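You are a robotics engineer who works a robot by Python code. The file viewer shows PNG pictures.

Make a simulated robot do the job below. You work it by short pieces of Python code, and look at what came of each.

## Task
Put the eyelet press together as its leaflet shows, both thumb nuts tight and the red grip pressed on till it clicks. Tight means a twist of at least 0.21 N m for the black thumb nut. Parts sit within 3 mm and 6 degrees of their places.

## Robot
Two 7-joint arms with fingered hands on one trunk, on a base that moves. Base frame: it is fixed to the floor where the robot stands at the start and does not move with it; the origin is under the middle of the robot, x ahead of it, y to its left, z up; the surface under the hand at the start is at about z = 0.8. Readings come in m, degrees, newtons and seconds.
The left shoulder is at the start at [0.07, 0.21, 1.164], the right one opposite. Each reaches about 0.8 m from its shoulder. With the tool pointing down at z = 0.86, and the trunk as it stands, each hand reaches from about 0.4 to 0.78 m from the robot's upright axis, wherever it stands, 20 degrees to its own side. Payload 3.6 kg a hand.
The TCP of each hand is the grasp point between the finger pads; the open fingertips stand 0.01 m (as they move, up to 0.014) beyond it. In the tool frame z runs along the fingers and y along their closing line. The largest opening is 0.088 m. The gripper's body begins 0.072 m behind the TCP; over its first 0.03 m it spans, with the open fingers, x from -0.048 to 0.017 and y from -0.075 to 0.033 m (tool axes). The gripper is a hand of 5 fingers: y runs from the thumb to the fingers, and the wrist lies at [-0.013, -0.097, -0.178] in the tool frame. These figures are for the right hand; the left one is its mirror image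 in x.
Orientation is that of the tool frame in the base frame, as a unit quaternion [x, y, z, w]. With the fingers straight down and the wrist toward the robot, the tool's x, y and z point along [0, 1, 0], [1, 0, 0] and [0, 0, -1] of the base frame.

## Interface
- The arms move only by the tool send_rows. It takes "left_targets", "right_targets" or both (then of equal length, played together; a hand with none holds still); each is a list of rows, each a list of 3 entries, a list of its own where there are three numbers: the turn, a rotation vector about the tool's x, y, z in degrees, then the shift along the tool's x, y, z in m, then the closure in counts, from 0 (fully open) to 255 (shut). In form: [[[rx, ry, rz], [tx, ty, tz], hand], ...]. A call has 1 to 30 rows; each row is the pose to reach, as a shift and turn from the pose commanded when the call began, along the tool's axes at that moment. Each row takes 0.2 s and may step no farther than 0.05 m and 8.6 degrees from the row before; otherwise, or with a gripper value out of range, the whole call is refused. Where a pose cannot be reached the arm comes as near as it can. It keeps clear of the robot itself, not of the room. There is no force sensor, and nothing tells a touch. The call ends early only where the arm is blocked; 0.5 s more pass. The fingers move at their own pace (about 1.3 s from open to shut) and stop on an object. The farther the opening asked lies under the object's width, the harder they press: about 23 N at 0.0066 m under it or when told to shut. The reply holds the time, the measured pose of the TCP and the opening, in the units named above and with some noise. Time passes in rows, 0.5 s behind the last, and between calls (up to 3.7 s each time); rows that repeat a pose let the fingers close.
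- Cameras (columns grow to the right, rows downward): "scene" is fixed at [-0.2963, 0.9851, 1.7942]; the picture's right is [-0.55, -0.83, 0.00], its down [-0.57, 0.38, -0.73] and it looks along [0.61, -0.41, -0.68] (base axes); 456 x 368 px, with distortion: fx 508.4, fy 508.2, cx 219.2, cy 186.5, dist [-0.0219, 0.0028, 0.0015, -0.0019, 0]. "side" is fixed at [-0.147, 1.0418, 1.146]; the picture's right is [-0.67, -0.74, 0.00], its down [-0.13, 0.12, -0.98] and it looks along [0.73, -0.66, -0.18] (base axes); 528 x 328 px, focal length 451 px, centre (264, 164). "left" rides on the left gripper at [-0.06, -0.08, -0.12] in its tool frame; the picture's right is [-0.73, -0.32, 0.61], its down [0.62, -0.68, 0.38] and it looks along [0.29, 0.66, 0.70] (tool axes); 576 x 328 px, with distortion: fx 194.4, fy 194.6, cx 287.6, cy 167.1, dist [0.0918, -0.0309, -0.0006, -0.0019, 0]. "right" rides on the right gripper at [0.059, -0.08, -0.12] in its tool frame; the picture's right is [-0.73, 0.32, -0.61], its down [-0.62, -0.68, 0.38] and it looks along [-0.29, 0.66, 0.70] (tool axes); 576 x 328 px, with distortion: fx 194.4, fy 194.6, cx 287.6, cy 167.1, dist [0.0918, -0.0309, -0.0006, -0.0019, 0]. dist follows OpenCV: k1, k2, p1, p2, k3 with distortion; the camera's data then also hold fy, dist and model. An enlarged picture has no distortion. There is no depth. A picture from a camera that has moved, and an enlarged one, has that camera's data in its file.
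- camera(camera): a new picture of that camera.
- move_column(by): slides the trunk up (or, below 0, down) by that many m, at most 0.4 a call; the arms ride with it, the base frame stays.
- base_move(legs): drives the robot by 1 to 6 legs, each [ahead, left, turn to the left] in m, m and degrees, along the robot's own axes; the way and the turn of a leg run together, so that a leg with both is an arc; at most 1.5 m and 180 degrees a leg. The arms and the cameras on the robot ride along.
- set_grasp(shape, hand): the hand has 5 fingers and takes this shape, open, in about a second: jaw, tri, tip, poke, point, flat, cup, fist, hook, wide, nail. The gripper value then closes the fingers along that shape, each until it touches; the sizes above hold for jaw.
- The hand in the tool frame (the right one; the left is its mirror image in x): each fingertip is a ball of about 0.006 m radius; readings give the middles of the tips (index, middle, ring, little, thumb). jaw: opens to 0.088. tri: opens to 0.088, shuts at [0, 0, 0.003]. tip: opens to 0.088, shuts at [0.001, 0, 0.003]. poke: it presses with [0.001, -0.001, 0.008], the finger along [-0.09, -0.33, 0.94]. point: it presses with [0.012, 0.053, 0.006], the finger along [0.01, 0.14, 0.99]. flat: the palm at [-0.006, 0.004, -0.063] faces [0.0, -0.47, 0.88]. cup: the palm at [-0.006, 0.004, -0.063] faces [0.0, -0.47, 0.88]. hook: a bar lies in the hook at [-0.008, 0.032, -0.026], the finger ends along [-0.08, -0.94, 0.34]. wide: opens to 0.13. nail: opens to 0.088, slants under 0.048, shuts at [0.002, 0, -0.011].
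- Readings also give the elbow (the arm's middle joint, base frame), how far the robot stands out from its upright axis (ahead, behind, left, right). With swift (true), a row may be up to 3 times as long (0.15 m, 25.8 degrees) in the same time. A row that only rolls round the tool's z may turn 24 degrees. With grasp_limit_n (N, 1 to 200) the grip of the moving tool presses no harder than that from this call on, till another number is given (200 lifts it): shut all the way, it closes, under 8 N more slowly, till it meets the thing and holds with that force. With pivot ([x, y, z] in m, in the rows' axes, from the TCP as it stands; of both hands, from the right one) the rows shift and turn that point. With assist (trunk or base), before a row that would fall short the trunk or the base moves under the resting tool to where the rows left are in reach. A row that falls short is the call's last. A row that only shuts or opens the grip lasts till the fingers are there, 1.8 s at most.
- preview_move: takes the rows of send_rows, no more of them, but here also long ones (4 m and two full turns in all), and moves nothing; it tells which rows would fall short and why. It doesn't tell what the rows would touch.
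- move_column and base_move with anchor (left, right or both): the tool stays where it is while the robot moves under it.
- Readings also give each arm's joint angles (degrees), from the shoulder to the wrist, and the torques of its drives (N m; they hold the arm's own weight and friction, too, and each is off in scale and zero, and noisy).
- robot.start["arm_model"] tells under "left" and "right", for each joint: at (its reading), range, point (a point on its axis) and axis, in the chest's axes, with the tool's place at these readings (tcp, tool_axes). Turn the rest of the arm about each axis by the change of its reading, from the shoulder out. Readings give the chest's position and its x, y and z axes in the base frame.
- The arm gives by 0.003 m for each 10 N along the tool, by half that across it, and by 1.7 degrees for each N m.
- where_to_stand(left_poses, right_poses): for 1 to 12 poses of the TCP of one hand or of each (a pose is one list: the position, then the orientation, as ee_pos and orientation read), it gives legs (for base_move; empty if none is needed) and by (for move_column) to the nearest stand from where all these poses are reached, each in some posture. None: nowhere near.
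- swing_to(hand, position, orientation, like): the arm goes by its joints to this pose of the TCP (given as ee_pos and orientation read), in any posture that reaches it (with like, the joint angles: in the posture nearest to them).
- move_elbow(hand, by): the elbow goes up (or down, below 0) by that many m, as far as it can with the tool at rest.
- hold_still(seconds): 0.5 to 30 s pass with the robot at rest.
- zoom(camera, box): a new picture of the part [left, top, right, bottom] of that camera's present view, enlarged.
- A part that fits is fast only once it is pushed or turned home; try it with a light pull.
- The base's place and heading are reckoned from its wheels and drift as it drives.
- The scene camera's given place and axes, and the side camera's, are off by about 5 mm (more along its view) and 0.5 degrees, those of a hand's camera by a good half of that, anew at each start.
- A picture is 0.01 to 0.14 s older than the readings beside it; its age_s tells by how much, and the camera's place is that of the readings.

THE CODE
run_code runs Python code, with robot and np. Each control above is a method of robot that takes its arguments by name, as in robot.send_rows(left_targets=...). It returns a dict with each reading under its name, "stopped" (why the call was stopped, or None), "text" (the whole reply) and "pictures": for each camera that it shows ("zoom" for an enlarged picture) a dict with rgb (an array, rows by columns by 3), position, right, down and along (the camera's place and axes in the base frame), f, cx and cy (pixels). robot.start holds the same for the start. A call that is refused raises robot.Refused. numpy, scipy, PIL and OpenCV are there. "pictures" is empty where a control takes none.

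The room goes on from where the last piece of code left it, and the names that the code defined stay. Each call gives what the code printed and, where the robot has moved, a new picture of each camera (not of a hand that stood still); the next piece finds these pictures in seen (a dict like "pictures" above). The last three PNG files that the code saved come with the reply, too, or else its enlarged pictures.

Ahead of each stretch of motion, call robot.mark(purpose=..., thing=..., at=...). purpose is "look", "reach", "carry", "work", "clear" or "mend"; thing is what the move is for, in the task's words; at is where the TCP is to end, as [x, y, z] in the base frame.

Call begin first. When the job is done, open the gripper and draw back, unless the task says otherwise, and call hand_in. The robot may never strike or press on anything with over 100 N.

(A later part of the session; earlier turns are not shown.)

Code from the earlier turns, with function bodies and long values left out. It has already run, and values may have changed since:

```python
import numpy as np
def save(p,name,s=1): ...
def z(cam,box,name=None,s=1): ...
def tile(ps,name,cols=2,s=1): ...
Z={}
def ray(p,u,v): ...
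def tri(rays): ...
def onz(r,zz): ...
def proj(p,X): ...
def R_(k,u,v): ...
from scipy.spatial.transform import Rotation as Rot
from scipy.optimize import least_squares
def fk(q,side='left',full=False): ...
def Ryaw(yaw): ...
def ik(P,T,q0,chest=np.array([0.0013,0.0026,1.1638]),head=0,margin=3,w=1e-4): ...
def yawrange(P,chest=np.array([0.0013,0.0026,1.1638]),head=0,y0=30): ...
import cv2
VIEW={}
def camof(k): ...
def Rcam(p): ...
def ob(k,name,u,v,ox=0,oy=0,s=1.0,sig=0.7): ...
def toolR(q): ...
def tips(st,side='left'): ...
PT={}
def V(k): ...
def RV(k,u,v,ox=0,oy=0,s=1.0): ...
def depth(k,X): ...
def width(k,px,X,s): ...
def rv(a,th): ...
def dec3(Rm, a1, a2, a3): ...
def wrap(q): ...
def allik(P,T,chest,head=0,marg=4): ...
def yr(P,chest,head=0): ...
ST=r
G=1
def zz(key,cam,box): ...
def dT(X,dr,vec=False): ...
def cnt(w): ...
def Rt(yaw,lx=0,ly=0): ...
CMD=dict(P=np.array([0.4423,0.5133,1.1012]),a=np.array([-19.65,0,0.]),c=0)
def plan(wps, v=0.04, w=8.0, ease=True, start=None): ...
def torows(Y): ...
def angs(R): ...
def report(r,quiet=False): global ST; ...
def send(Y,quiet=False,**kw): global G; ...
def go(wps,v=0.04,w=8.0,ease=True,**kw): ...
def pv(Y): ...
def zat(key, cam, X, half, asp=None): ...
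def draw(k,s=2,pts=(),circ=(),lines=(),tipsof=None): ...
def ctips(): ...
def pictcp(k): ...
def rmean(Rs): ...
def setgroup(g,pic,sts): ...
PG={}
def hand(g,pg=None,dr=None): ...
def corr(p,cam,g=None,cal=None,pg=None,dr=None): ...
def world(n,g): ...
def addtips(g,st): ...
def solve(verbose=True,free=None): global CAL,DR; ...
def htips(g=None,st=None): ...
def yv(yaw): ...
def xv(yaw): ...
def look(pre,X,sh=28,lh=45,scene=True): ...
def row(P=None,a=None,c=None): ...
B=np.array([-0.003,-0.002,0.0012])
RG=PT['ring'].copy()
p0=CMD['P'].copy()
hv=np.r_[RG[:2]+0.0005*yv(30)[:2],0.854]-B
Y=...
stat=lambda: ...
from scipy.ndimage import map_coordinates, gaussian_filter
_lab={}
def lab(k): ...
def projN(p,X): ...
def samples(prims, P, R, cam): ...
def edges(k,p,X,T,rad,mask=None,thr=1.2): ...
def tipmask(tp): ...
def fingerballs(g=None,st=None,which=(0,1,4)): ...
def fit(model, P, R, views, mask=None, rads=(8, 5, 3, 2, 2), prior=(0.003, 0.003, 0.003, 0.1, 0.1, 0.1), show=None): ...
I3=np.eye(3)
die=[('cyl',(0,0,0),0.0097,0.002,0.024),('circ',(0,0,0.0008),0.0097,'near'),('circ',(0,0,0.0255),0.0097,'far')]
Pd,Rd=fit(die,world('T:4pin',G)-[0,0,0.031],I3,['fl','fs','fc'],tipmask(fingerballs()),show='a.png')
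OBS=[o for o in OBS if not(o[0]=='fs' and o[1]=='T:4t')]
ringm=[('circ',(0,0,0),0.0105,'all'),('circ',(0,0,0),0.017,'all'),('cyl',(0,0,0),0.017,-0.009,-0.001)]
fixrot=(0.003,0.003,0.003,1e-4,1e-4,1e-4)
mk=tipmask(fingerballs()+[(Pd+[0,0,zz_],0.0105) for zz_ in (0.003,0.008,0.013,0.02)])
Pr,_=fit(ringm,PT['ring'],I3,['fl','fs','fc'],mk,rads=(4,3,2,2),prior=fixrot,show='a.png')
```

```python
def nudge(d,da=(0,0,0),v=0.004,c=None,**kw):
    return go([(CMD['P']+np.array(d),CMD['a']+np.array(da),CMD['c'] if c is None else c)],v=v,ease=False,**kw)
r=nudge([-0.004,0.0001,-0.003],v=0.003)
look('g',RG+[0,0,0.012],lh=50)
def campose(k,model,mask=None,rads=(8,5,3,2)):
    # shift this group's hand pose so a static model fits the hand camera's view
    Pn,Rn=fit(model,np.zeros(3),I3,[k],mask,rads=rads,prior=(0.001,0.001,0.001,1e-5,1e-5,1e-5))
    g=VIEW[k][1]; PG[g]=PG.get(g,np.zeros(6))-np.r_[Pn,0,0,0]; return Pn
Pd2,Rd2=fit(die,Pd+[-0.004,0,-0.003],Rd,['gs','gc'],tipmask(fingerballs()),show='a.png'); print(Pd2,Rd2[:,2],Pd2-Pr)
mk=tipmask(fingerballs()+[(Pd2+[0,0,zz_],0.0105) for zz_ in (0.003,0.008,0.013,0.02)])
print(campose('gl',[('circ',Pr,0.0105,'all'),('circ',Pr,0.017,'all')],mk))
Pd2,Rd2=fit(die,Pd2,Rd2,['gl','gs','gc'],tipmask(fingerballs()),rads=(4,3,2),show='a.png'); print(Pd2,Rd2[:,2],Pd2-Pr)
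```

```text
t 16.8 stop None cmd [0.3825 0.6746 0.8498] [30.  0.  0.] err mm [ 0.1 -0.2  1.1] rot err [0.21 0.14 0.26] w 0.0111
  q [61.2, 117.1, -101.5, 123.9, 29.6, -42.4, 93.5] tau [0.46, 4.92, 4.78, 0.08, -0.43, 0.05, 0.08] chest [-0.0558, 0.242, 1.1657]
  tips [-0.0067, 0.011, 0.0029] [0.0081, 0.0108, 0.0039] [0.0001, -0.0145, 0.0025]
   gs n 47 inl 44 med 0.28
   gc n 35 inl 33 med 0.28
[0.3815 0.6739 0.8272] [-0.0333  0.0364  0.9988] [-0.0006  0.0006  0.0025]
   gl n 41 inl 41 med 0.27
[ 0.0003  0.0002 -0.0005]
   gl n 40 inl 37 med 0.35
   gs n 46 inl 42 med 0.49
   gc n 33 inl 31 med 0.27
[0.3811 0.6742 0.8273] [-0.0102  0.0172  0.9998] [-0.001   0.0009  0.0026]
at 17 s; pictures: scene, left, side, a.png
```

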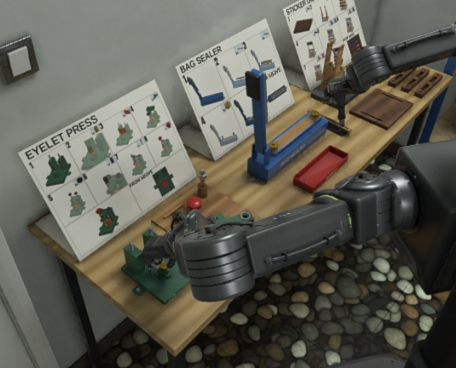

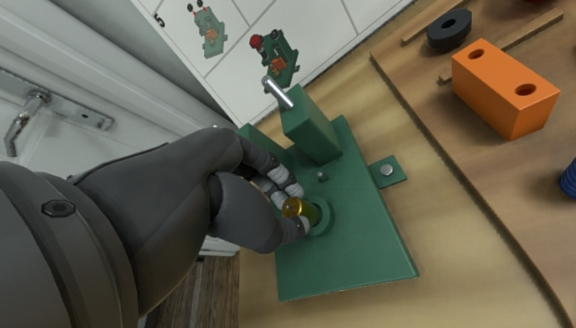

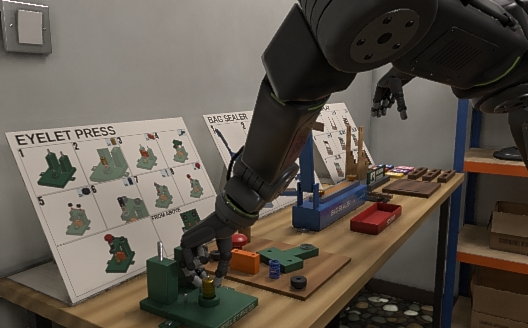

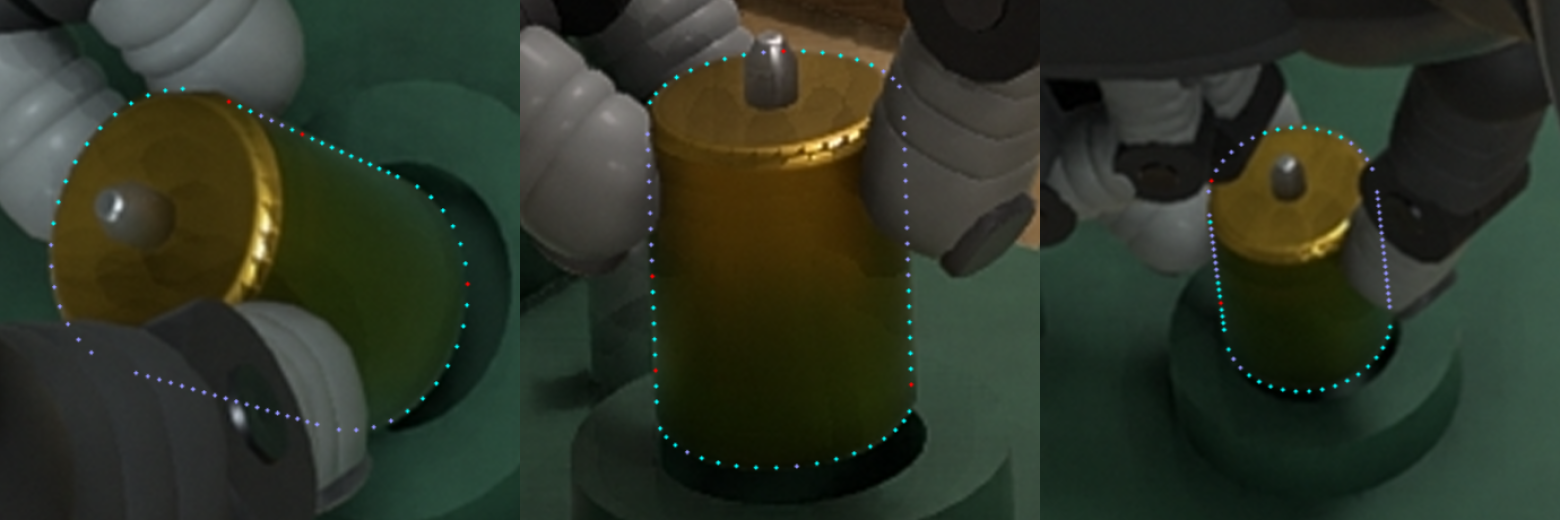

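```python
p0=CMD['P'].copy(); d=np.array([0.0008,-0.0007,0])
Y=np.array([row(p0+d+[0,0,-h]) for h in (0.001,0.003,0.0055,0.009,0.012,0.014)])
r=send(Y)
look('h',RG+[0,0,0.008],lh=50)
Pd3,Rd3=fit([('cyl',(0,0,0),0.0097,0.014,0.024),die[2],('circ',(0,0,0.0262),0.0087,'all')],np.r_[Pr[:2],0.8135],I3,['hs','hc'],tipmask(fingerballs()),show='a.png'); print(Pd3,Rd3[:,2],Pd3-Pr)
tile([draw(k,1.5,pts=stat()) for k in ('hl','hs')],'b.png',2)
```

```text
t 18.3 stop None cmd [0.3833 0.6739 0.8358] [30.  0.  0.] err mm [-1.5 -2.2  2.5] rot err [0.16 0.04 0.26] w 0.0116
  q [61.9, 115.5, -104.1, 122.7, 26.5, -42.0, 96.3] tau [-0.53, 5.33, 3.07, -0.23, -0.12, -0.38, 0.0] chest [-0.0561, 0.2412, 1.1641]
  tips [-0.0067, 0.011, 0.0029] [0.0081, 0.011, 0.003] [0.0001, -0.0136, 0.0024]
   hs n 49 inl 45 med 0.36
   hc n 33 inl 19 med 0.72
[0.3821 0.6721 0.8144] [-0.0097  0.066   0.9978] [-0.0001 -0.0011 -0.0103]
at 18 s; pictures: scene, left, side, a.png, b.png
```

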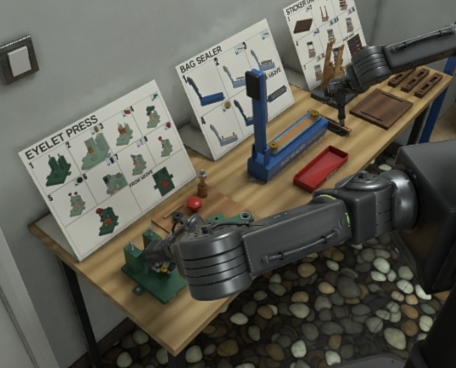

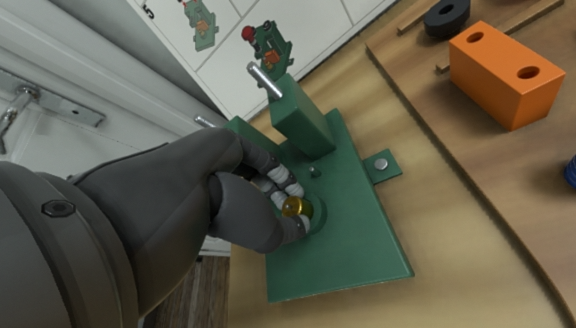

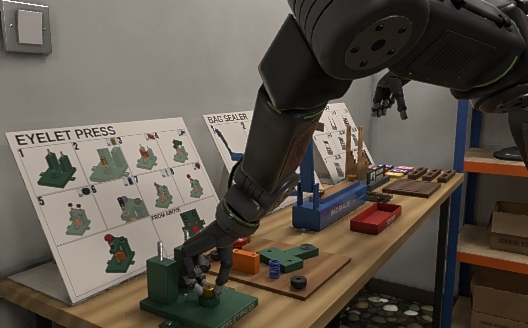

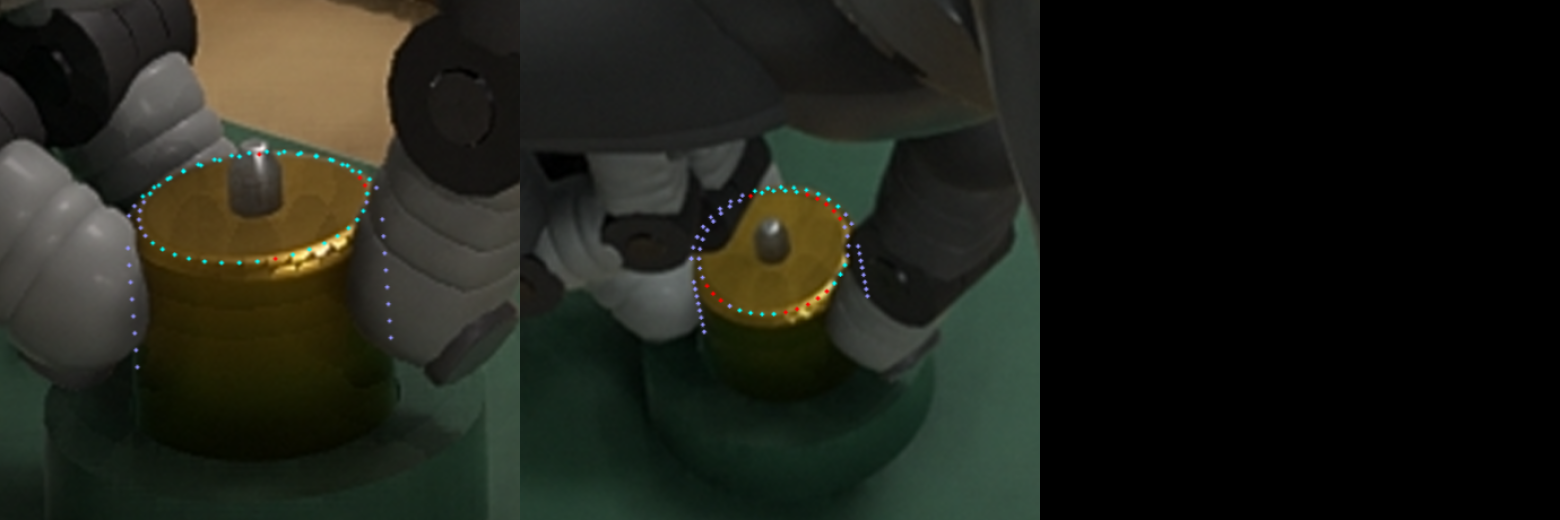

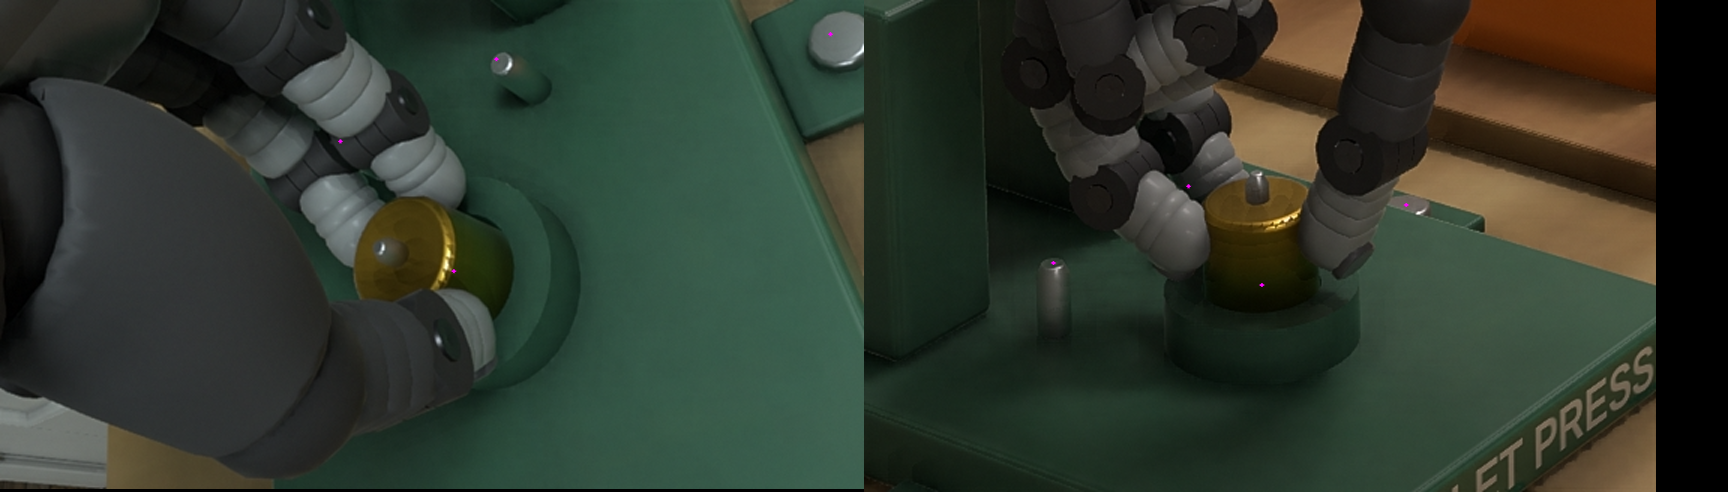

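```python
p0=CMD['P'].copy()
OC=(PT['or1']+PT['or2'])/2
robot.mark(purpose="clear",thing="brass die",at=[0.42,0.60,0.92])
Y=np.vstack([row(c=cnt(0.03)),plan([(p0+[0,0,0.03],[30],cnt(0.03)),(p0+[0.008,-0.025,0.07],[28],cnt(0.035)),(np.array([0.43,0.58,0.925]),[20],cnt(0.05))],v=0.035,start=dict(P=p0,a=CMD['a'],c=cnt(0.03)))])
r=send(Y)
robot.mark(purpose="reach",thing="orange stop block",at=[OC[0],OC[1],0.838])
r=robot.set_grasp(shape='tip',hand='left'); ST2=ST; CMD['c']=0; report(r); print(r['left_fingertips'])
look('i',OC,sh=30,lh=50); zat('ip','side',PT['ring']+[0.02,0,0.01],35); zat('ih','side',CMD['P']+[0,0,0.03],45); zat('ipc','scene',PT['ring']+[0.03,0,0.02],35)
tile([draw(k,1.5,pts=stat()) for k in ('il','ip','ih','ipc')],'a.png',2)
for n in ('pin1','pin2','studAtop','studBtop','ring','or1','or2'): print(n,PT[n])
```

```text
t 21.5 stop None cmd [0.43  0.58  0.925] [20.  0.  0.] err mm [-1.3 -0.1  2.2] rot err [ 0.23  0.12 -0.11] w 0.0501
  q [58.5, 111.9, -78.6, 132.7, 46.6, -57.0, 80.9] tau [2.13, 4.95, 5.3, -0.19, -0.48, 0.16, 0.06] chest [-0.0551, 0.2427, 1.1617]
  tips [-0.0074, 0.0314, 0.0042] [0.007, 0.0302, 0.0032] [0.0015, -0.0313, 0.0025]
t 22.4 stop None cmd [0.43  0.58  0.925] [20.  0.  0.] err mm [-1.1 -0.1  2.1] rot err [ 0.16  0.03 -0.11] w 0.0832
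  q [58.6, 111.9, -78.7, 132.6, 46.6, -56.9, 81.0] tau [1.97, 5.81, 5.11, 0.03, -0.4, 0.05, 0.01] chest [-0.0551, 0.2427, 1.1617]
  tips [-0.001, 0.0505, 0.0017] [0.0072, -0.0027, -0.0378] [-0.0002, -0.0487, 0.0026]
[[-0.001, 0.0505, 0.0017], [0.0072, -0.0027, -0.0378], [0.0212, -0.0064, -0.0473], [0.0296, -0.0063, -0.0521], [-0.0002, -0.0487, 0.0026]]
pin1 [0.4079 0.6989 0.8274]
pin2 [0.4177 0.6643 0.8275]
studAtop [0.4412 0.7211 0.908 ]
studBtop [0.4575 0.6635 0.9078]
ring [0.3818 0.6731 0.8246]
or1 [0.4682 0.5524 0.8425]
or2 [0.4338 0.5419 0.8425]
at 22 s; pictures: scene, left, side, a.png
```

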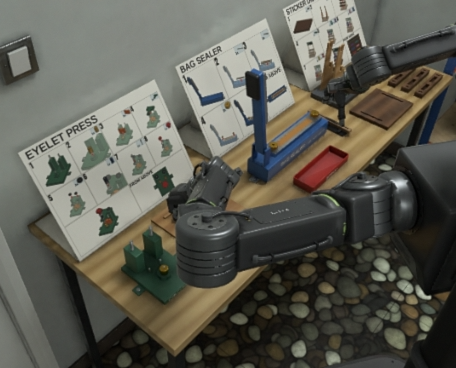

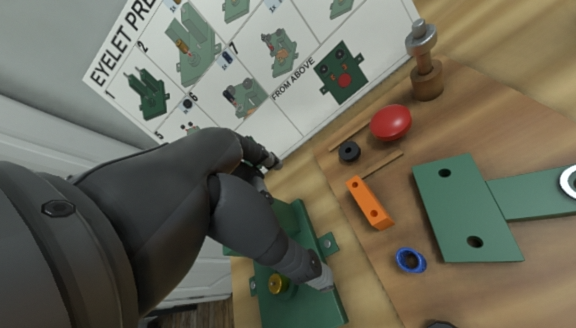

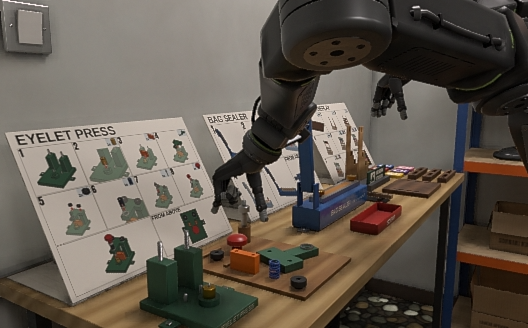

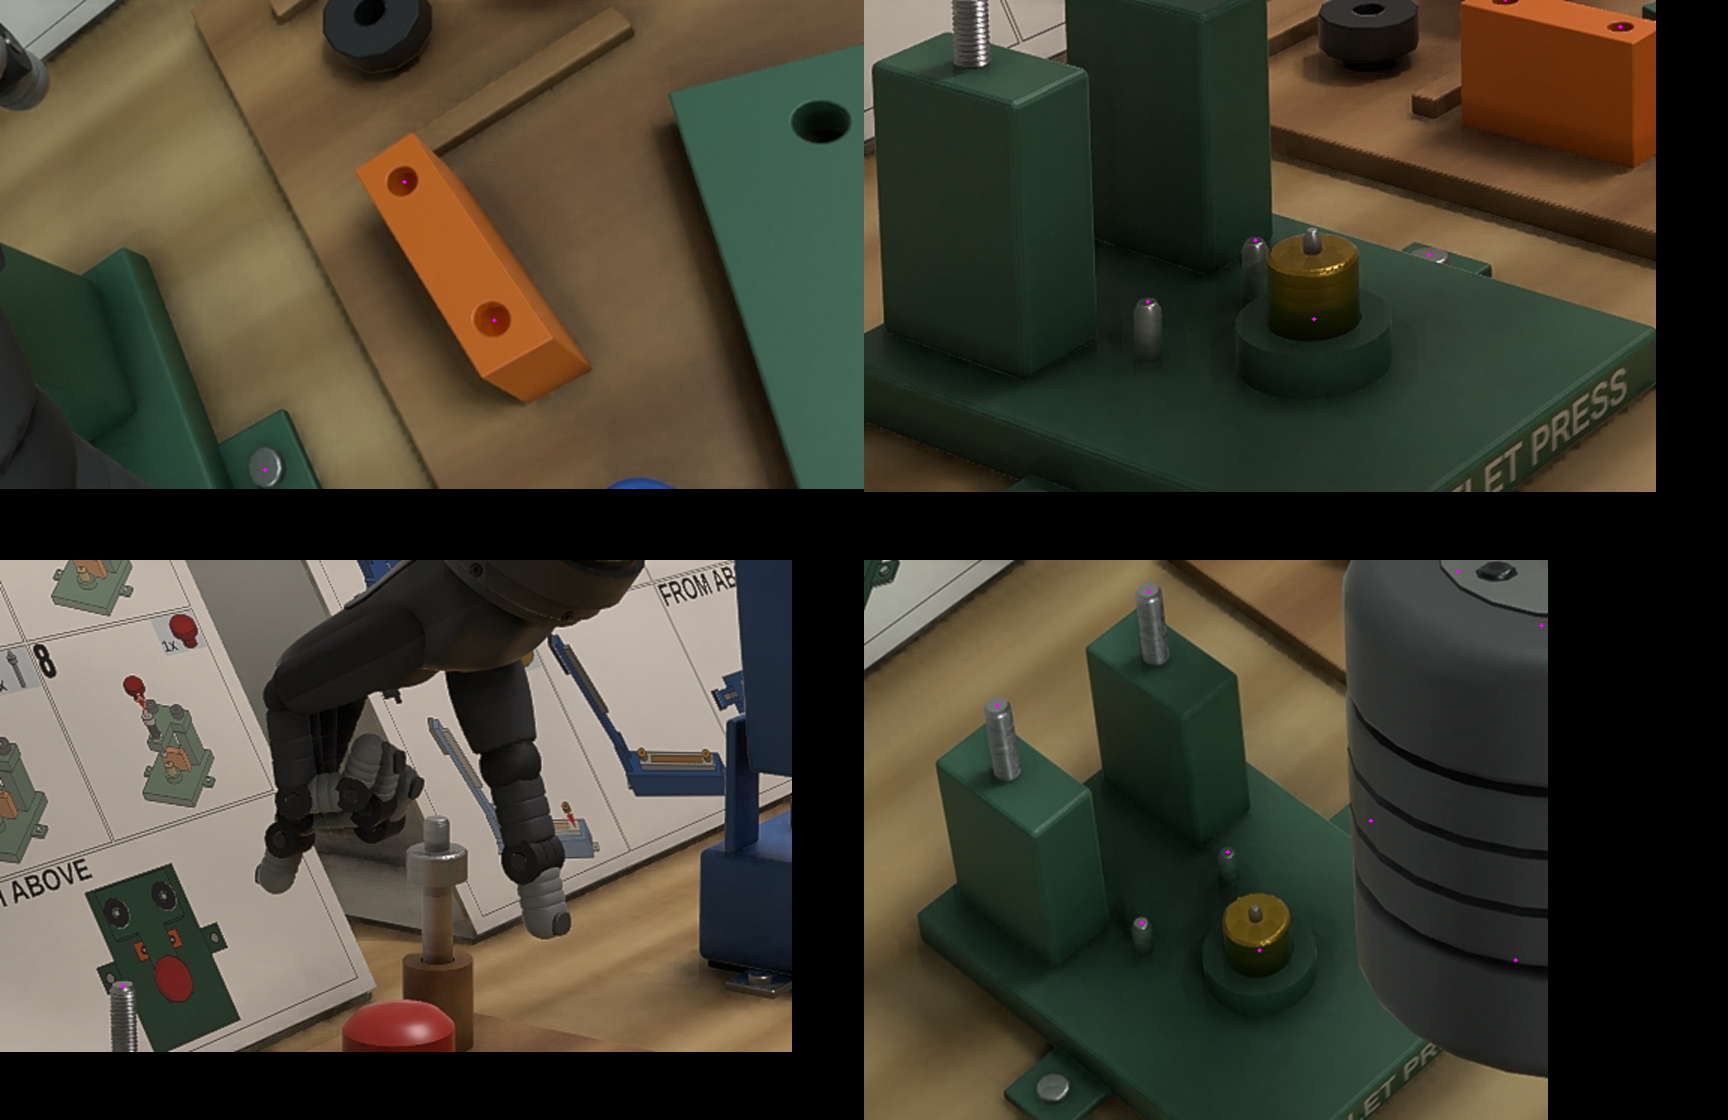

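```python
ob('il','or1',402,181,0,0,1.5); ob('il','or2',491,319,0,0,1.5); ob('il','h1',821,121,0,0,1.5); ob('il','ha',671,96,0,0,1.5); ob('il','ortop',482,377,0,0,1.5); ob('il','orbot',526,403,0,0,1.5); ob('il','tabR',264,467,0,0,1.5); ob('il','nut1',370,10,0,0,1.5,1.2)
sd=solve()
zo=PT['or1'][2]
cs=[onz(RV('il',u,v,0,0,1.5),zo) for u,v in [(357,172),(413,133),(551,335),(482,377)]]
OC=(PT['or1']+PT['or2'])/2; dv=PT['or1']-PT['or2']; oy=np.degrees(np.arctan2(dv[1],dv[0])); print(OC,oy,np.linalg.norm(dv))
for c in cs: print((c-OC)@yv(oy),(c-OC)@xv(oy))
print('H',PT['ortop'][2]-PT['orbot'][2])
PM=(PT['pin1']+PT['pin2'])/2; SM=(PT['studAtop']+PT['studBtop'])/2
for a,b in (('pin1','pin2'),('studAtop','studBtop')):
    dv=PT[a]-PT[b]; print(np.degrees(np.arctan2(dv[1],dv[0])),np.linalg.norm(dv))
PY=15.8
def pf(X): d=X-PM; return np.array([d@yv(PY),d@xv(PY),X[2]])*1000
print('studs',pf(SM),'ring',pf(PT['ring']))
zp=PT['studAbase'][2]
for u,v in [(936,762),(975,733),(1090,790),(1036,836),(1086,649),(1130,617),(1237,674),(1185,714)]: print(pf(onz(RV('ipc',u,v,864,559.5,1.5),zp)))
print('base top',tri([RV('ip',1028,376,864,0,1.5),RV('ipc',1057,968,864,559.5,1.5)]),PT['baseFR'])
```

```text
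scene [ 0.0004 -0.003   0.0055] [ 0.3373 -0.5593  0.4701]
side [0.0011 0.0025 0.0025] [-0.239   0.1461  0.083 ]
left [-0.0011 -0.0029  0.0026] [0.1137 0.0212 0.0841]
drift [ 0.0016 -0.0004] 0.5781508700652495 cost 95.109406255199 523
pg 3 [0.1752 0.6384 0.0149] [0.0068 0.0009 0.0362]
pg 5 [ 0.4072 -0.6841 -0.5308] [-0.0308  0.0148 -0.0176]
pg 8 [-0.1826 -0.3455 -0.0609] [-0.0092  0.0243  0.0538]
res l1 plungtop [-3.4 -1.9]
res lf T:0r [4.5 3.6]
[0.451  0.5474 0.8423] 16.929434675354365 0.035924586592891904
0.02598220228968168 0.007529893435154814
0.026407381035926596 -0.00789728465556812
-0.02614047213948836 -0.00793301658154032
-0.026789411780002315 0.007582138578816683
H 0.03359511466931875
105.7873768766522 0.0359334707060956
105.83912990616405 0.059882071695902095
studs [ 38.1063   0.3459 907.7449] ring [-32.199    0.3232 824.3954]
[ 56.3792  42.0372 878.0896]
[ 56.2354  26.9455 878.0896]
[ 14.6388  19.0923 878.0896]
[ 13.6165  41.2002 878.0896]
[ 56.2513 -17.5969 878.0896]
[ 55.867  -35.4058 878.0896]
[ 14.8848 -41.0515 878.0896]
[ 15.0902 -19.6675 878.0896]
base top (array([0.4143, 0.7254, 0.8161]), [7.25626291996206e-05, 7.256262919972616e-05]) [0.3447 0.6064 0.8133]
at 22 s; pictures: none, as the robot has not moved
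```

```python
B=np.array([-0.0013,-0.0004,0.002])
tgt=np.r_[OC[:2],0.838]; A=[oy,0,-8]
Y=plan([(tgt-B+[-0.002,0.003,0.045],A,cnt(0.064)),(tgt-B+[0,0,0.017],A,cnt(0.064))],v=0.03)
r=send(Y)
look('j',OC+[0,0,0.005],sh=30,lh=62,scene=False)
Lo,To,Ho=0.0526,0.0155,0.0337
def boxprims(P,R,cam,sx,sy,z0,z1,cx=0,cy=0):
    c=R.T@(cam-P); out=[]; vis={}
    xs=(cx-sx/2,cx+sx/2); ys=(cy-sy/2,cy+sy/2); zs=(z0,z1)
    fx=(c[0]<xs[0],c[0]>xs[1]); fy=(c[1]<ys[0],c[1]>ys[1]); fz=(c[2]<z0,c[2]>z1)
    for i in(0,1):
        for j in(0,1):
            if fy[i] or fz[j]: out.append(('line',(xs[0],ys[i],zs[j]),(xs[1],ys[i],zs[j])))
            if fx[i] or fz[j]: out.append(('line',(xs[i],ys[0],zs[j]),(xs[i],ys[1],zs[j])))
            if fx[i] or fy[j]: out.append(('line',(xs[i],ys[j],z0),(xs[i],ys[j],z1)))
    return out
def Rz(a): return Rot.from_euler('z',a,degrees=True).as_matrix()
def ormodel(P,R,views): return {k:boxprims(P,R,V(k)['position'],Lo,To,0,Ho)+[('circ',(s*0.018,0,Ho),0.0034,'all') for s in(1,-1)] for k in views}
P_o,R_o=OC-[0,0,Ho],Rz(oy)
P_o,R_o=fit(ormodel(P_o,R_o,['il','s3','c3','l8']),P_o,R_o,['il','s3','c3','l8'],rads=(4,3,2),prior=(.003,.003,.003,1e-4,1e-4,.1)); print(P_o,np.degrees(np.arctan2(R_o[1,0],R_o[0,0])))
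def toworld(prims,P,R):
    o=[]
    for p in prims:
        if p[0]=='line': o.append(('line',P+R@np.array(p[1]),P+R@np.array(p[2])))
        elif p[0]=='circ': o.append(('circ',P+R@np.array(p[1]))+tuple(p[2:]))
        else: o.append(('cyl',P+R@np.array(p[1]),p[2],p[3]+P[2],p[4]+P[2]))
    return o
print(campose('jl',toworld(ormodel(P_o,R_o,['jl'])['jl'],P_o,R_o),tipmask(fingerballs(which=(0,4)))))
print('hand-cmd',hand(G)[0]-CMD['P']); print('tips in block frame',(htips()[[0,4]]-P_o)@R_o*1000)
tile([draw(k,1.5,pts=stat(),tipsof=htips()) for k in ('jl','js')],'a.png',2)
```

```text
t 24.0 stop None cmd [0.4523 0.5478 0.853 ] [16.9294  0.     -8.    ] err mm [-2.8 -2.4  2. ] rot err [ 0.06 -0.03  0.14] w 0.0615
  q [56.5, 102.2, -89.4, 125.4, 31.4, -44.5, 94.6] tau [2.69, 5.59, 5.32, 0.68, -0.42, -0.01, 0.03] chest [-0.055, 0.2426, 1.1617]
  tips [-0.0008, 0.0335, 0.0036] [0.0064, -0.0032, -0.041] [-0.0004, -0.0318, 0.0031]
   il n 226 inl 197 med 0.5
   s3 n 227 inl 184 med 0.26
   c3 n 227 inl 203 med 0.25
   l8 n 225 inl 181 med 0.5
[0.451  0.5474 0.8086] 17.066194063089238
   jl n 190 inl 178 med 0.26
[-0.0013 -0.0008  0.0016]
hand-cmd [-0.0015 -0.0015 -0.0003]
tips in block frame [[ 33.0665  -2.4154  40.6525]
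 [-32.2307  -1.6705  41.1232]]
at 24 s; pictures: scene, left, side, a.png
```

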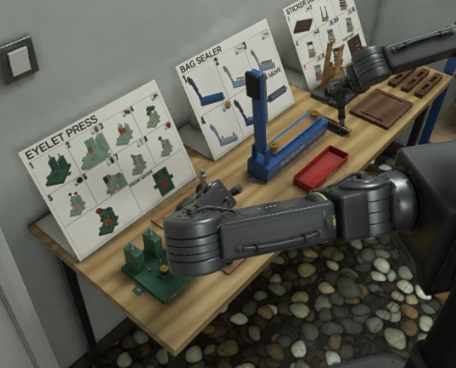

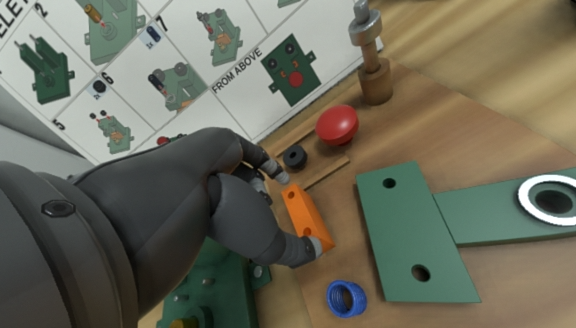

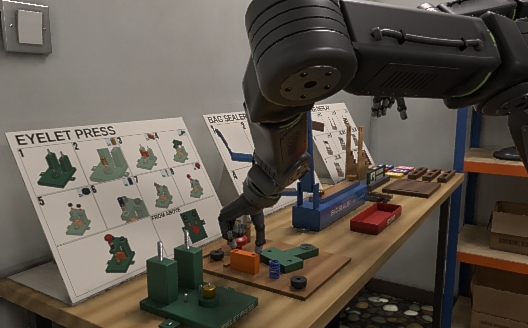

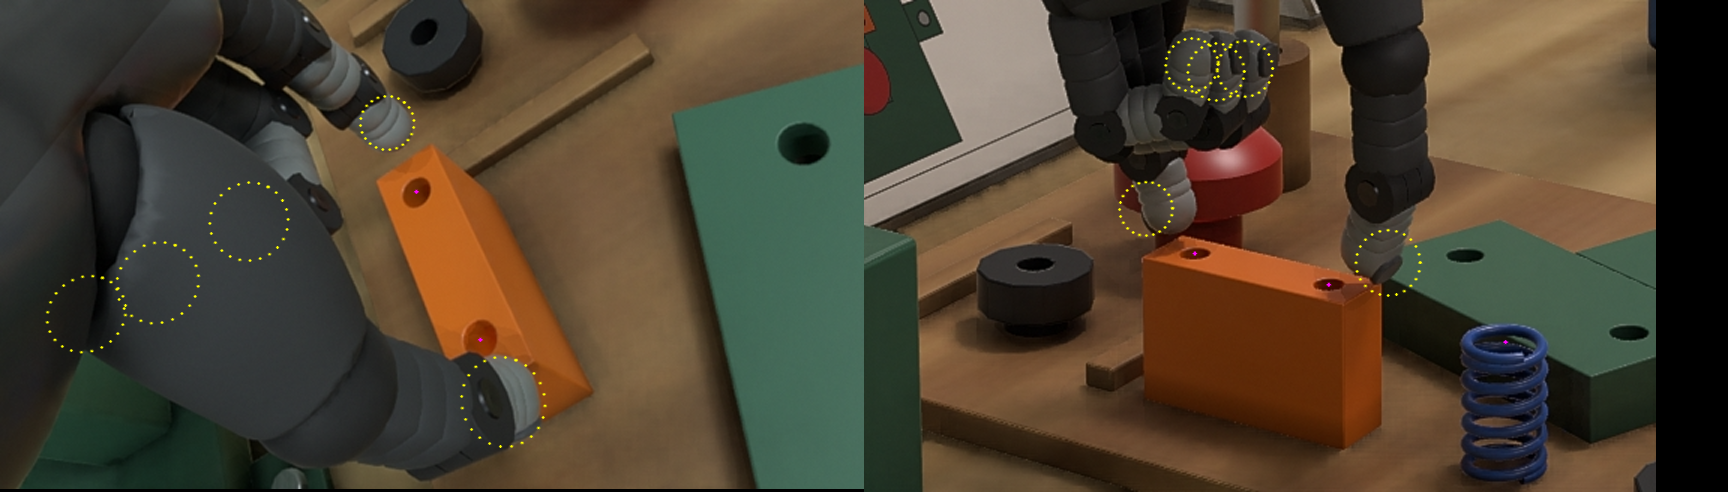

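```python
print([ (k,Z[k]['age_s']) for k in ('jl','js')])
zat('j2l','left',OC+[0,0,0.005],62); zat('j2s','side',OC+[0,0,0.005],30)
print([ (k,Z[k]['age_s'],Z[k]['position']) for k in ('jl','j2l','j2s')])
tile([draw(k,1.5,pts=stat(),tipsof=htips()) for k in ('j2l','j2s')],'a.png',2)
print(ST['text'])
```

```text
[('jl', 0.027), ('js', 0.104)]
[('jl', 0.027, array([0.3854, 0.4814, 0.9807])), ('j2l', 0.027, array([0.3854, 0.4814, 0.9807])), ('j2s', 0.104, array([-0.147 ,  1.0418,  1.146 ]))]
clock: 24.0
left_ee_pos: [0.4495, 0.5454, 0.855]
left_orientation: [0.595, 0.801, -0.042, 0.056]
left_gripper_width: 0.0615
left_shape: tip
left_fingertips: [[-0.0008, 0.0335, 0.0036], [0.0064, -0.0032, -0.041], [0.0212, -0.0064, -0.0473], [0.0306, -0.0073, -0.0532], [-0.0004, -0.0318, 0.0031]]
left_joint angles: [56.5, 102.2, -89.4, 125.4, 31.4, -44.5, 94.6]
left_joint torques: [2.69, 5.59, 5.32, 0.68, -0.42, -0.01, 0.03]
left_elbow: [0.1514, 0.7157, 1.1807]
right_ee_pos: [0.4103, 0.1675, 1.0763]
right_orientation: [0.819, 0.574, 0.0, -0.001]
right_gripper_width: 0.0876
right_shape: jaw
right_fingertips: [[0.0051, 0.0488, 0.0022], [-0.0092, 0.0493, 0.0029], [-0.0228, 0.05, 0.0001], [-0.0363, 0.0479, -0.016], [-0.0003, -0.0496, 0.0012]]
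right_joint angles: [118.2, 6.0, -100.3, 102.1, 78.9, -81.0, 97.8]
right_joint torques: [12.17, 2.7, 5.25, -2.54, -0.41, -0.08, -0.08]
right_elbow: [0.1944, -0.0795, 1.3032]
left joints allow a turn about the tool's z of: [30.0, -40.0]
trunk travel left (down, up): [-0.7, 0.24]
robot x, y, heading: [-0.0557, 0.2421, -19.7]
stands out: [0.53, 0.267, 0.58, 0.274]
chest position: [-0.055, 0.2426, 1.1617]
chest axes: [[0.9414, -0.3372, -0.002], [0.3372, 0.9414, -0.0019], [0.0025, 0.0011, 1.0]]
at 24 s; pictures: a.png
```

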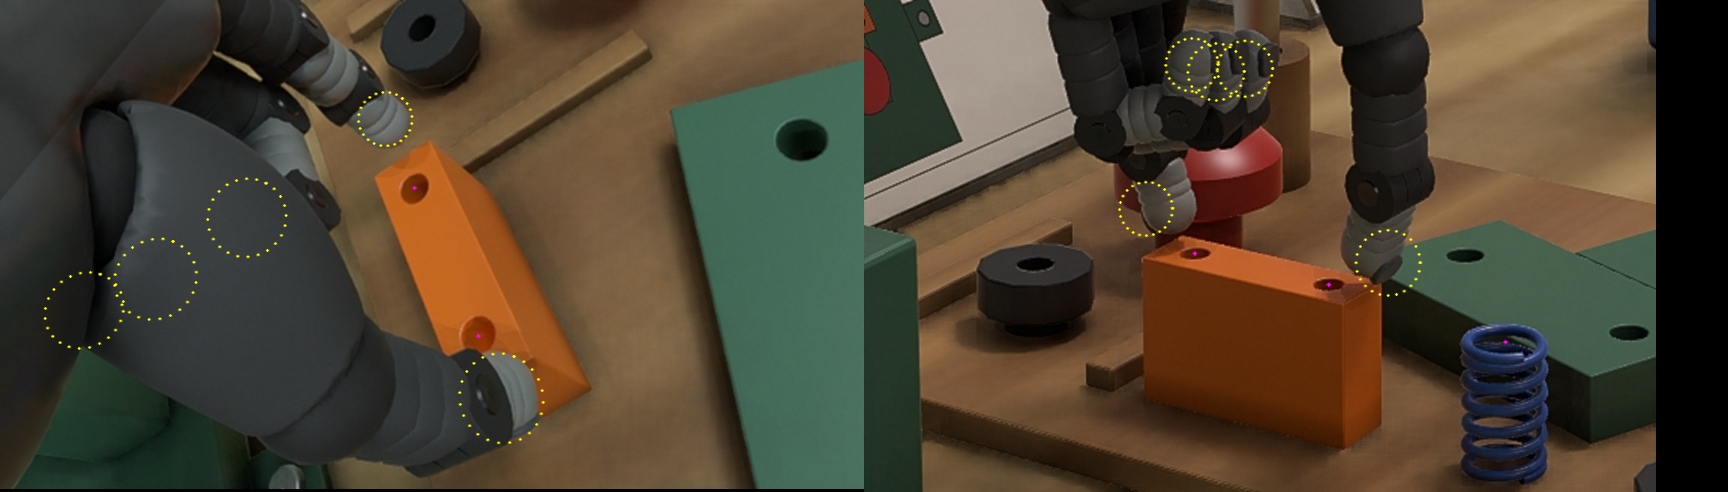

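```python
print(Y[:,6])
r=robot.hold_still(seconds=0.5); G+=1; report(r)
look('k',OC+[0,0,0.005],sh=30,lh=62,scene=False)
print(campose('kl',toworld(ormodel(P_o,R_o,['kl'])['kl'],P_o,R_o),tipmask(fingerballs(which=(0,4)))))
print('hand-cmd',hand(G)[0]-CMD['P']); print('tips in block frame',(htips()[[0,4]]-P_o)@R_o*1000,[ (k,Z[k]['age_s']) for k in ('kl','ks')])
tile([draw(k,1.5,pts=stat(),tipsof=htips()) for k in ('kl','ks')],'a.png',2)
```

```text
[21.4005 56.9521 70.     70.     70.    ]
t 24.5 stop None cmd [0.4523 0.5478 0.853 ] [16.9294  0.     -8.    ] err mm [-2.8 -2.3  2.1] rot err [0.12 0.06 0.04] w 0.0646
  q [56.5, 102.2, -89.3, 125.4, 31.4, -44.6, 94.5] tau [3.18, 6.31, 5.26, 0.94, -0.32, 0.06, 0.0] chest [-0.055, 0.2426, 1.1617]
  tips [0.0, 0.0366, 0.0034] [0.0064, -0.0032, -0.041] [-0.0011, -0.0377, 0.003]
   kl n 204 inl 193 med 0.25
[-0.0013 -0.0007  0.0015]
hand-cmd [-0.0015 -0.0015 -0.0001]
tips in block frame [[ 36.1659  -1.5928  40.8918]
 [-38.1366  -2.3711  41.5216]] [('kl', 0.037), ('ks', 0.081)]
at 25 s; pictures: scene, side, a.png
```

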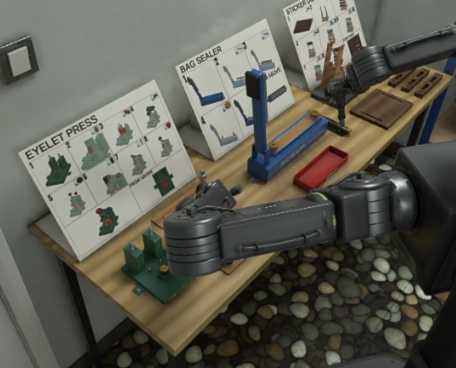

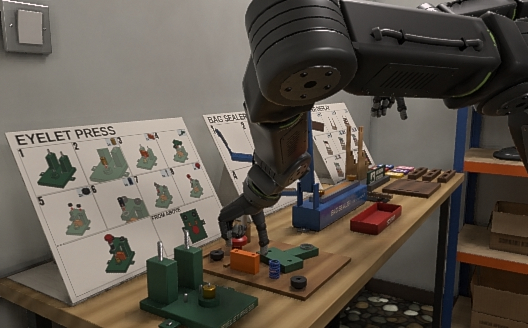

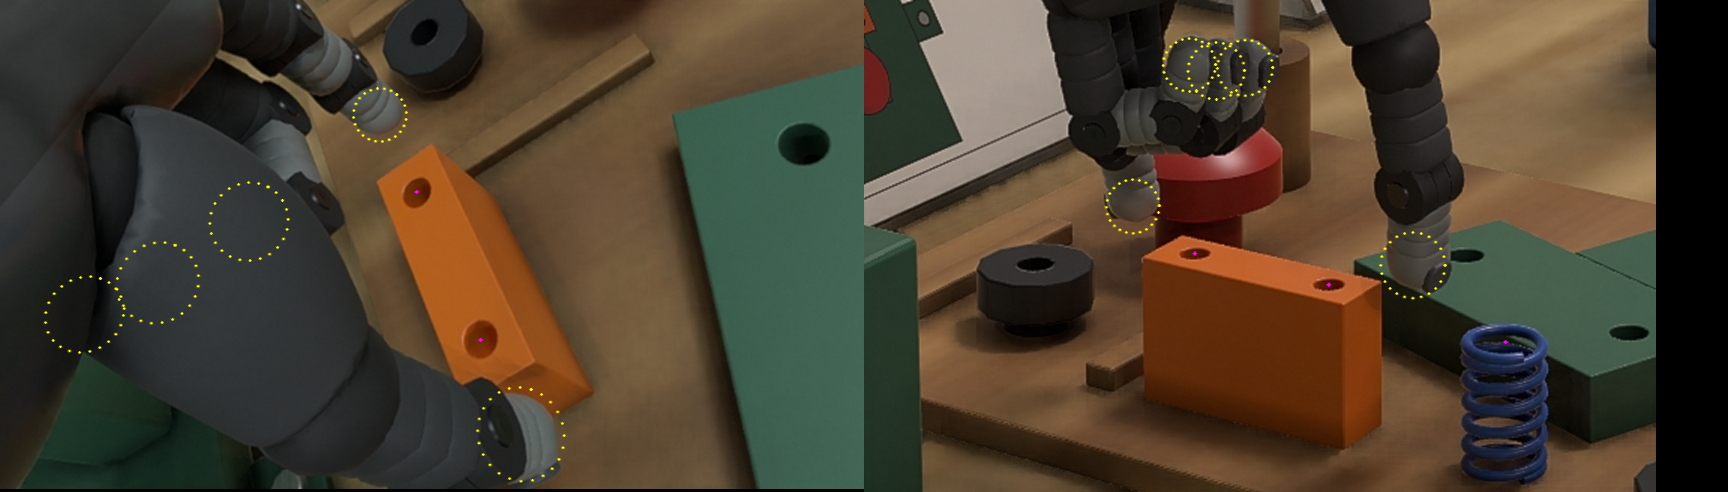

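```python
p0=CMD['P'].copy(); d=0.0015*yv(oy)+0.0022*xv(oy)
Y=np.array([row(p0+d*0.8+[0,0,-0.002]),row(p0+d+[0,0,-0.008]),row(p0+d+[0,0,-0.013]),row(p0+d+[0,0,-0.0145]),row(p0+d+[0,0,-0.0145],c=255)])
r=send(Y,grasp_limit_n=15)
look('m',OC,sh=30,lh=62,scene=False)
tile([draw(k,1.5,pts=stat(),tipsof=htips()) for k in ('ml','ms')],'a.png',2)
```

```text
t 27.2 stop None cmd [0.4531 0.5503 0.8385] [16.9294  0.     -8.    ] err mm [-2.4 -1.9  2.7] rot err [0.12 0.06 0.04] w 0.0462
  q [55.7, 101.0, -91.1, 123.7, 28.4, -43.1, 96.9] tau [3.09, 6.15, 5.02, 1.06, -0.34, 0.03, 0.04] chest [-0.0549, 0.2427, 1.1617]
  tips [-0.0001, 0.0275, 0.0034] [0.0069, -0.0034, -0.045] [-0.0001, -0.0338, 0.0021]
at 27 s; pictures: scene, left, side, a.png
```

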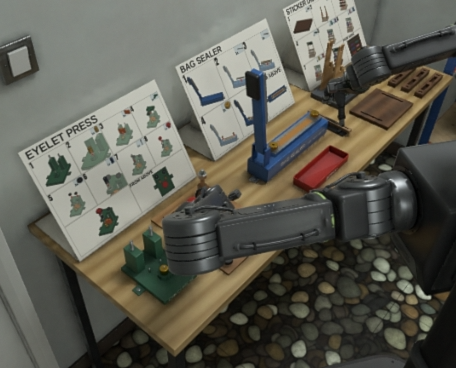

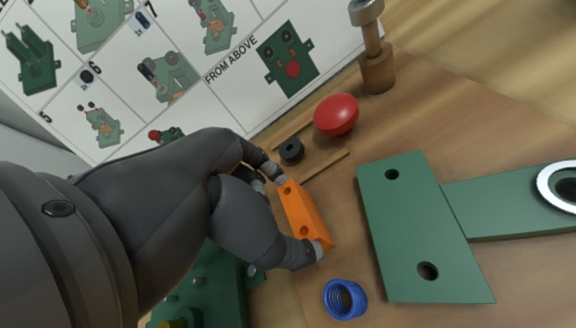

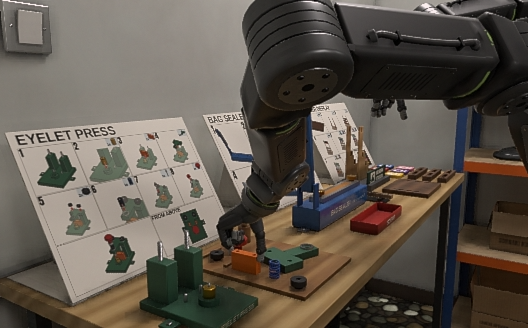

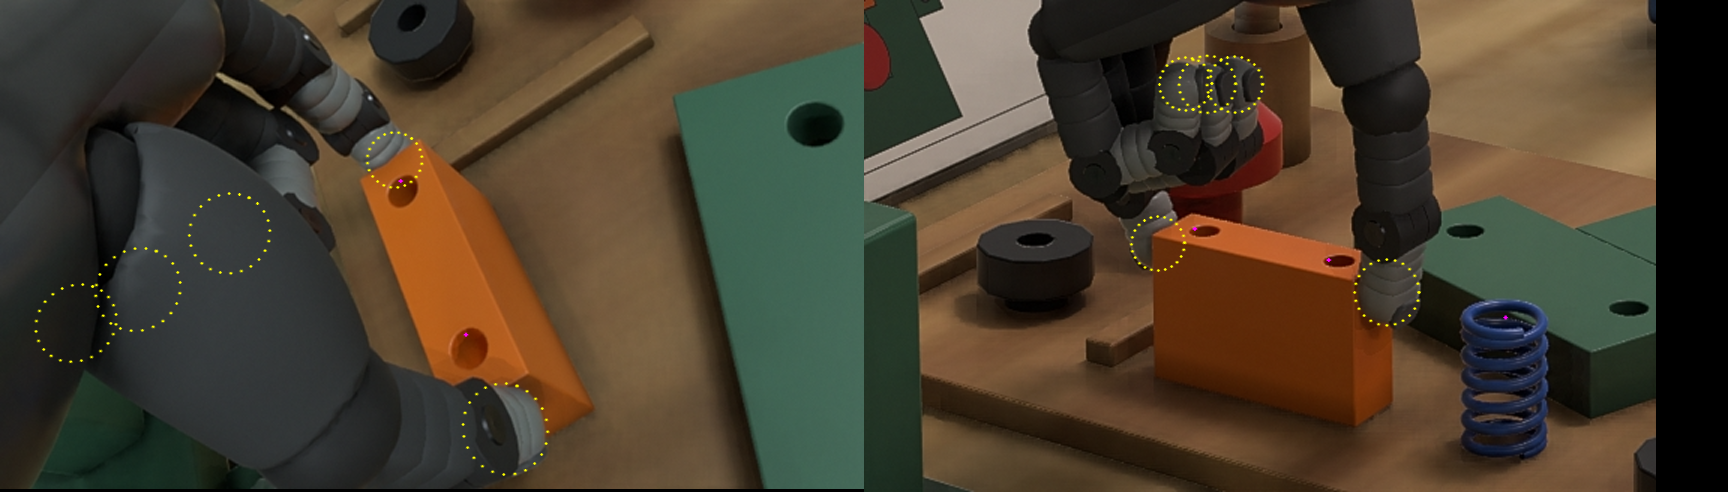

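```python
mk=tipmask(fingerballs(which=(0,4)))
Pg,Rg=P_o-0.0025*yv(oy),R_o
Pg,Rg=fit(ormodel(Pg,Rg,['ml','ms']),Pg,Rg,['ml','ms'],mk,rads=(6,4,3,2),show='a.png')
P,R=hand(G); Pin=R.T@(Pg-P); Rin=R.T@Rg; print(Pg,Rot.from_matrix(Rg).as_euler('xyz',degrees=True),Pin,hand(G)[0]-CMD['P'])
byaw=Rot.from_matrix(Rg).as_euler('xyz',degrees=True)[2]
A2=[CMD['a'][0]+(105.8-byaw),0,-8]; B=np.array([-0.001,-0.001,0.002])
hv=np.r_[PM[:2],0.8315]-Rt(*A2)@Pin-B; print(A2,hv)
p0=CMD['P'].copy(); n_,l_=yv(PY),xv(PY)
wp=[(p0+[0,0,0.025],CMD['a'],255),(hv-0.016*n_-0.10*l_+[0,0,0.032],[50,0,-8],255),(hv-0.018*n_-0.03*l_+[0,0,0.03],[97,0,-8],255),(hv-0.004*n_+[0,0,0.014],A2,255),(hv,A2,255)]
Y=plan(wp,v=0.025,w=8); r=pv(Y)
```

```text
ml n 201 inl 170 med 0.53
   ms n 208 inl 180 med 0.26
[0.4481 0.5467 0.8089] [-0.2247  0.4074 17.0072] [ 0.0029 -0.0029  0.0317] [-0.0026 -0.0014  0.0021]
[np.float64(105.72225883242092), 0, -8] [0.4116 0.6854 0.8613]
15 every row is in reach
left fingertips at the last pose, as now bent (base frame): [[0.403, 0.71, 0.859], [0.398, 0.678, 0.907], [0.385, 0.671, 0.91], [0.376, 0.667, 0.913], [0.419, 0.651, 0.86]]
at 27 s; pictures: scene, side, a.png
```

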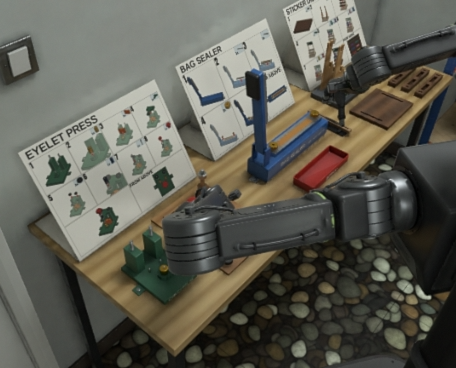

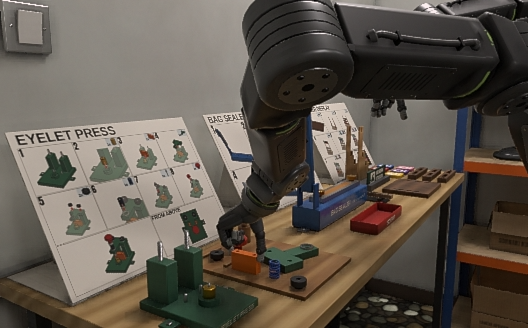

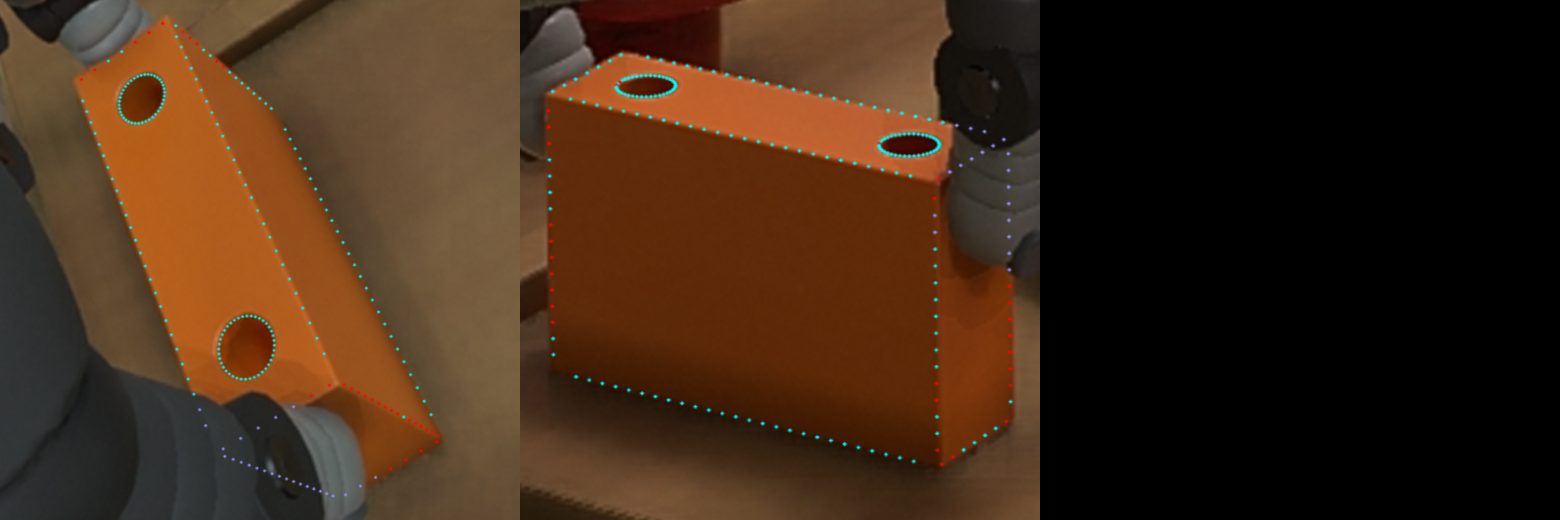

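```python
Lo=0.0533
robot.mark(purpose="carry",thing="orange stop block",at=[float(hv[0]),float(hv[1]),0.846])
r=send(Y)
look('n',PM+[0,0,0.015],sh=34,lh=70); zat('nw','left',PM,140)
P,R=hand(G); Pg,Rg=P+R@Pin,R@Rin
print(hand(G)[0]-CMD['P'],Pg-PM)
ln=lambda k,P,R:[(p[1],p[2]) for p in toworld(ormodel(P,R,[k])[k],P,R) if p[0]=='line']
tile([draw(k,1.5,pts=stat()+[PT['studAbase'],PT['studBbase']]) for k in ('nl','ns','nc','nw')],'a.png',2)
```

```text
t 30.9 stop None cmd [0.4116 0.6854 0.8613] [105.7223   0.      -8.    ] err mm [-1.8 -2.8 -0.5] rot err [-0.05  0.    0.05] w 0.0465
  q [-6.3, 106.7, -33.8, 112.7, 64.1, -76.3, 159.6] tau [4.22, 11.76, 4.39, -0.93, -0.41, -0.39, 0.02] chest [-0.0549, 0.242, 1.166]
  tips [-0.0001, 0.0275, 0.0034] [0.0067, -0.0028, -0.0491] [0.0001, -0.034, 0.0024]
[-0.003  -0.0021 -0.0009] [-0.002  -0.0011  0.0013]
at 31 s; pictures: scene, left, side, a.png
```

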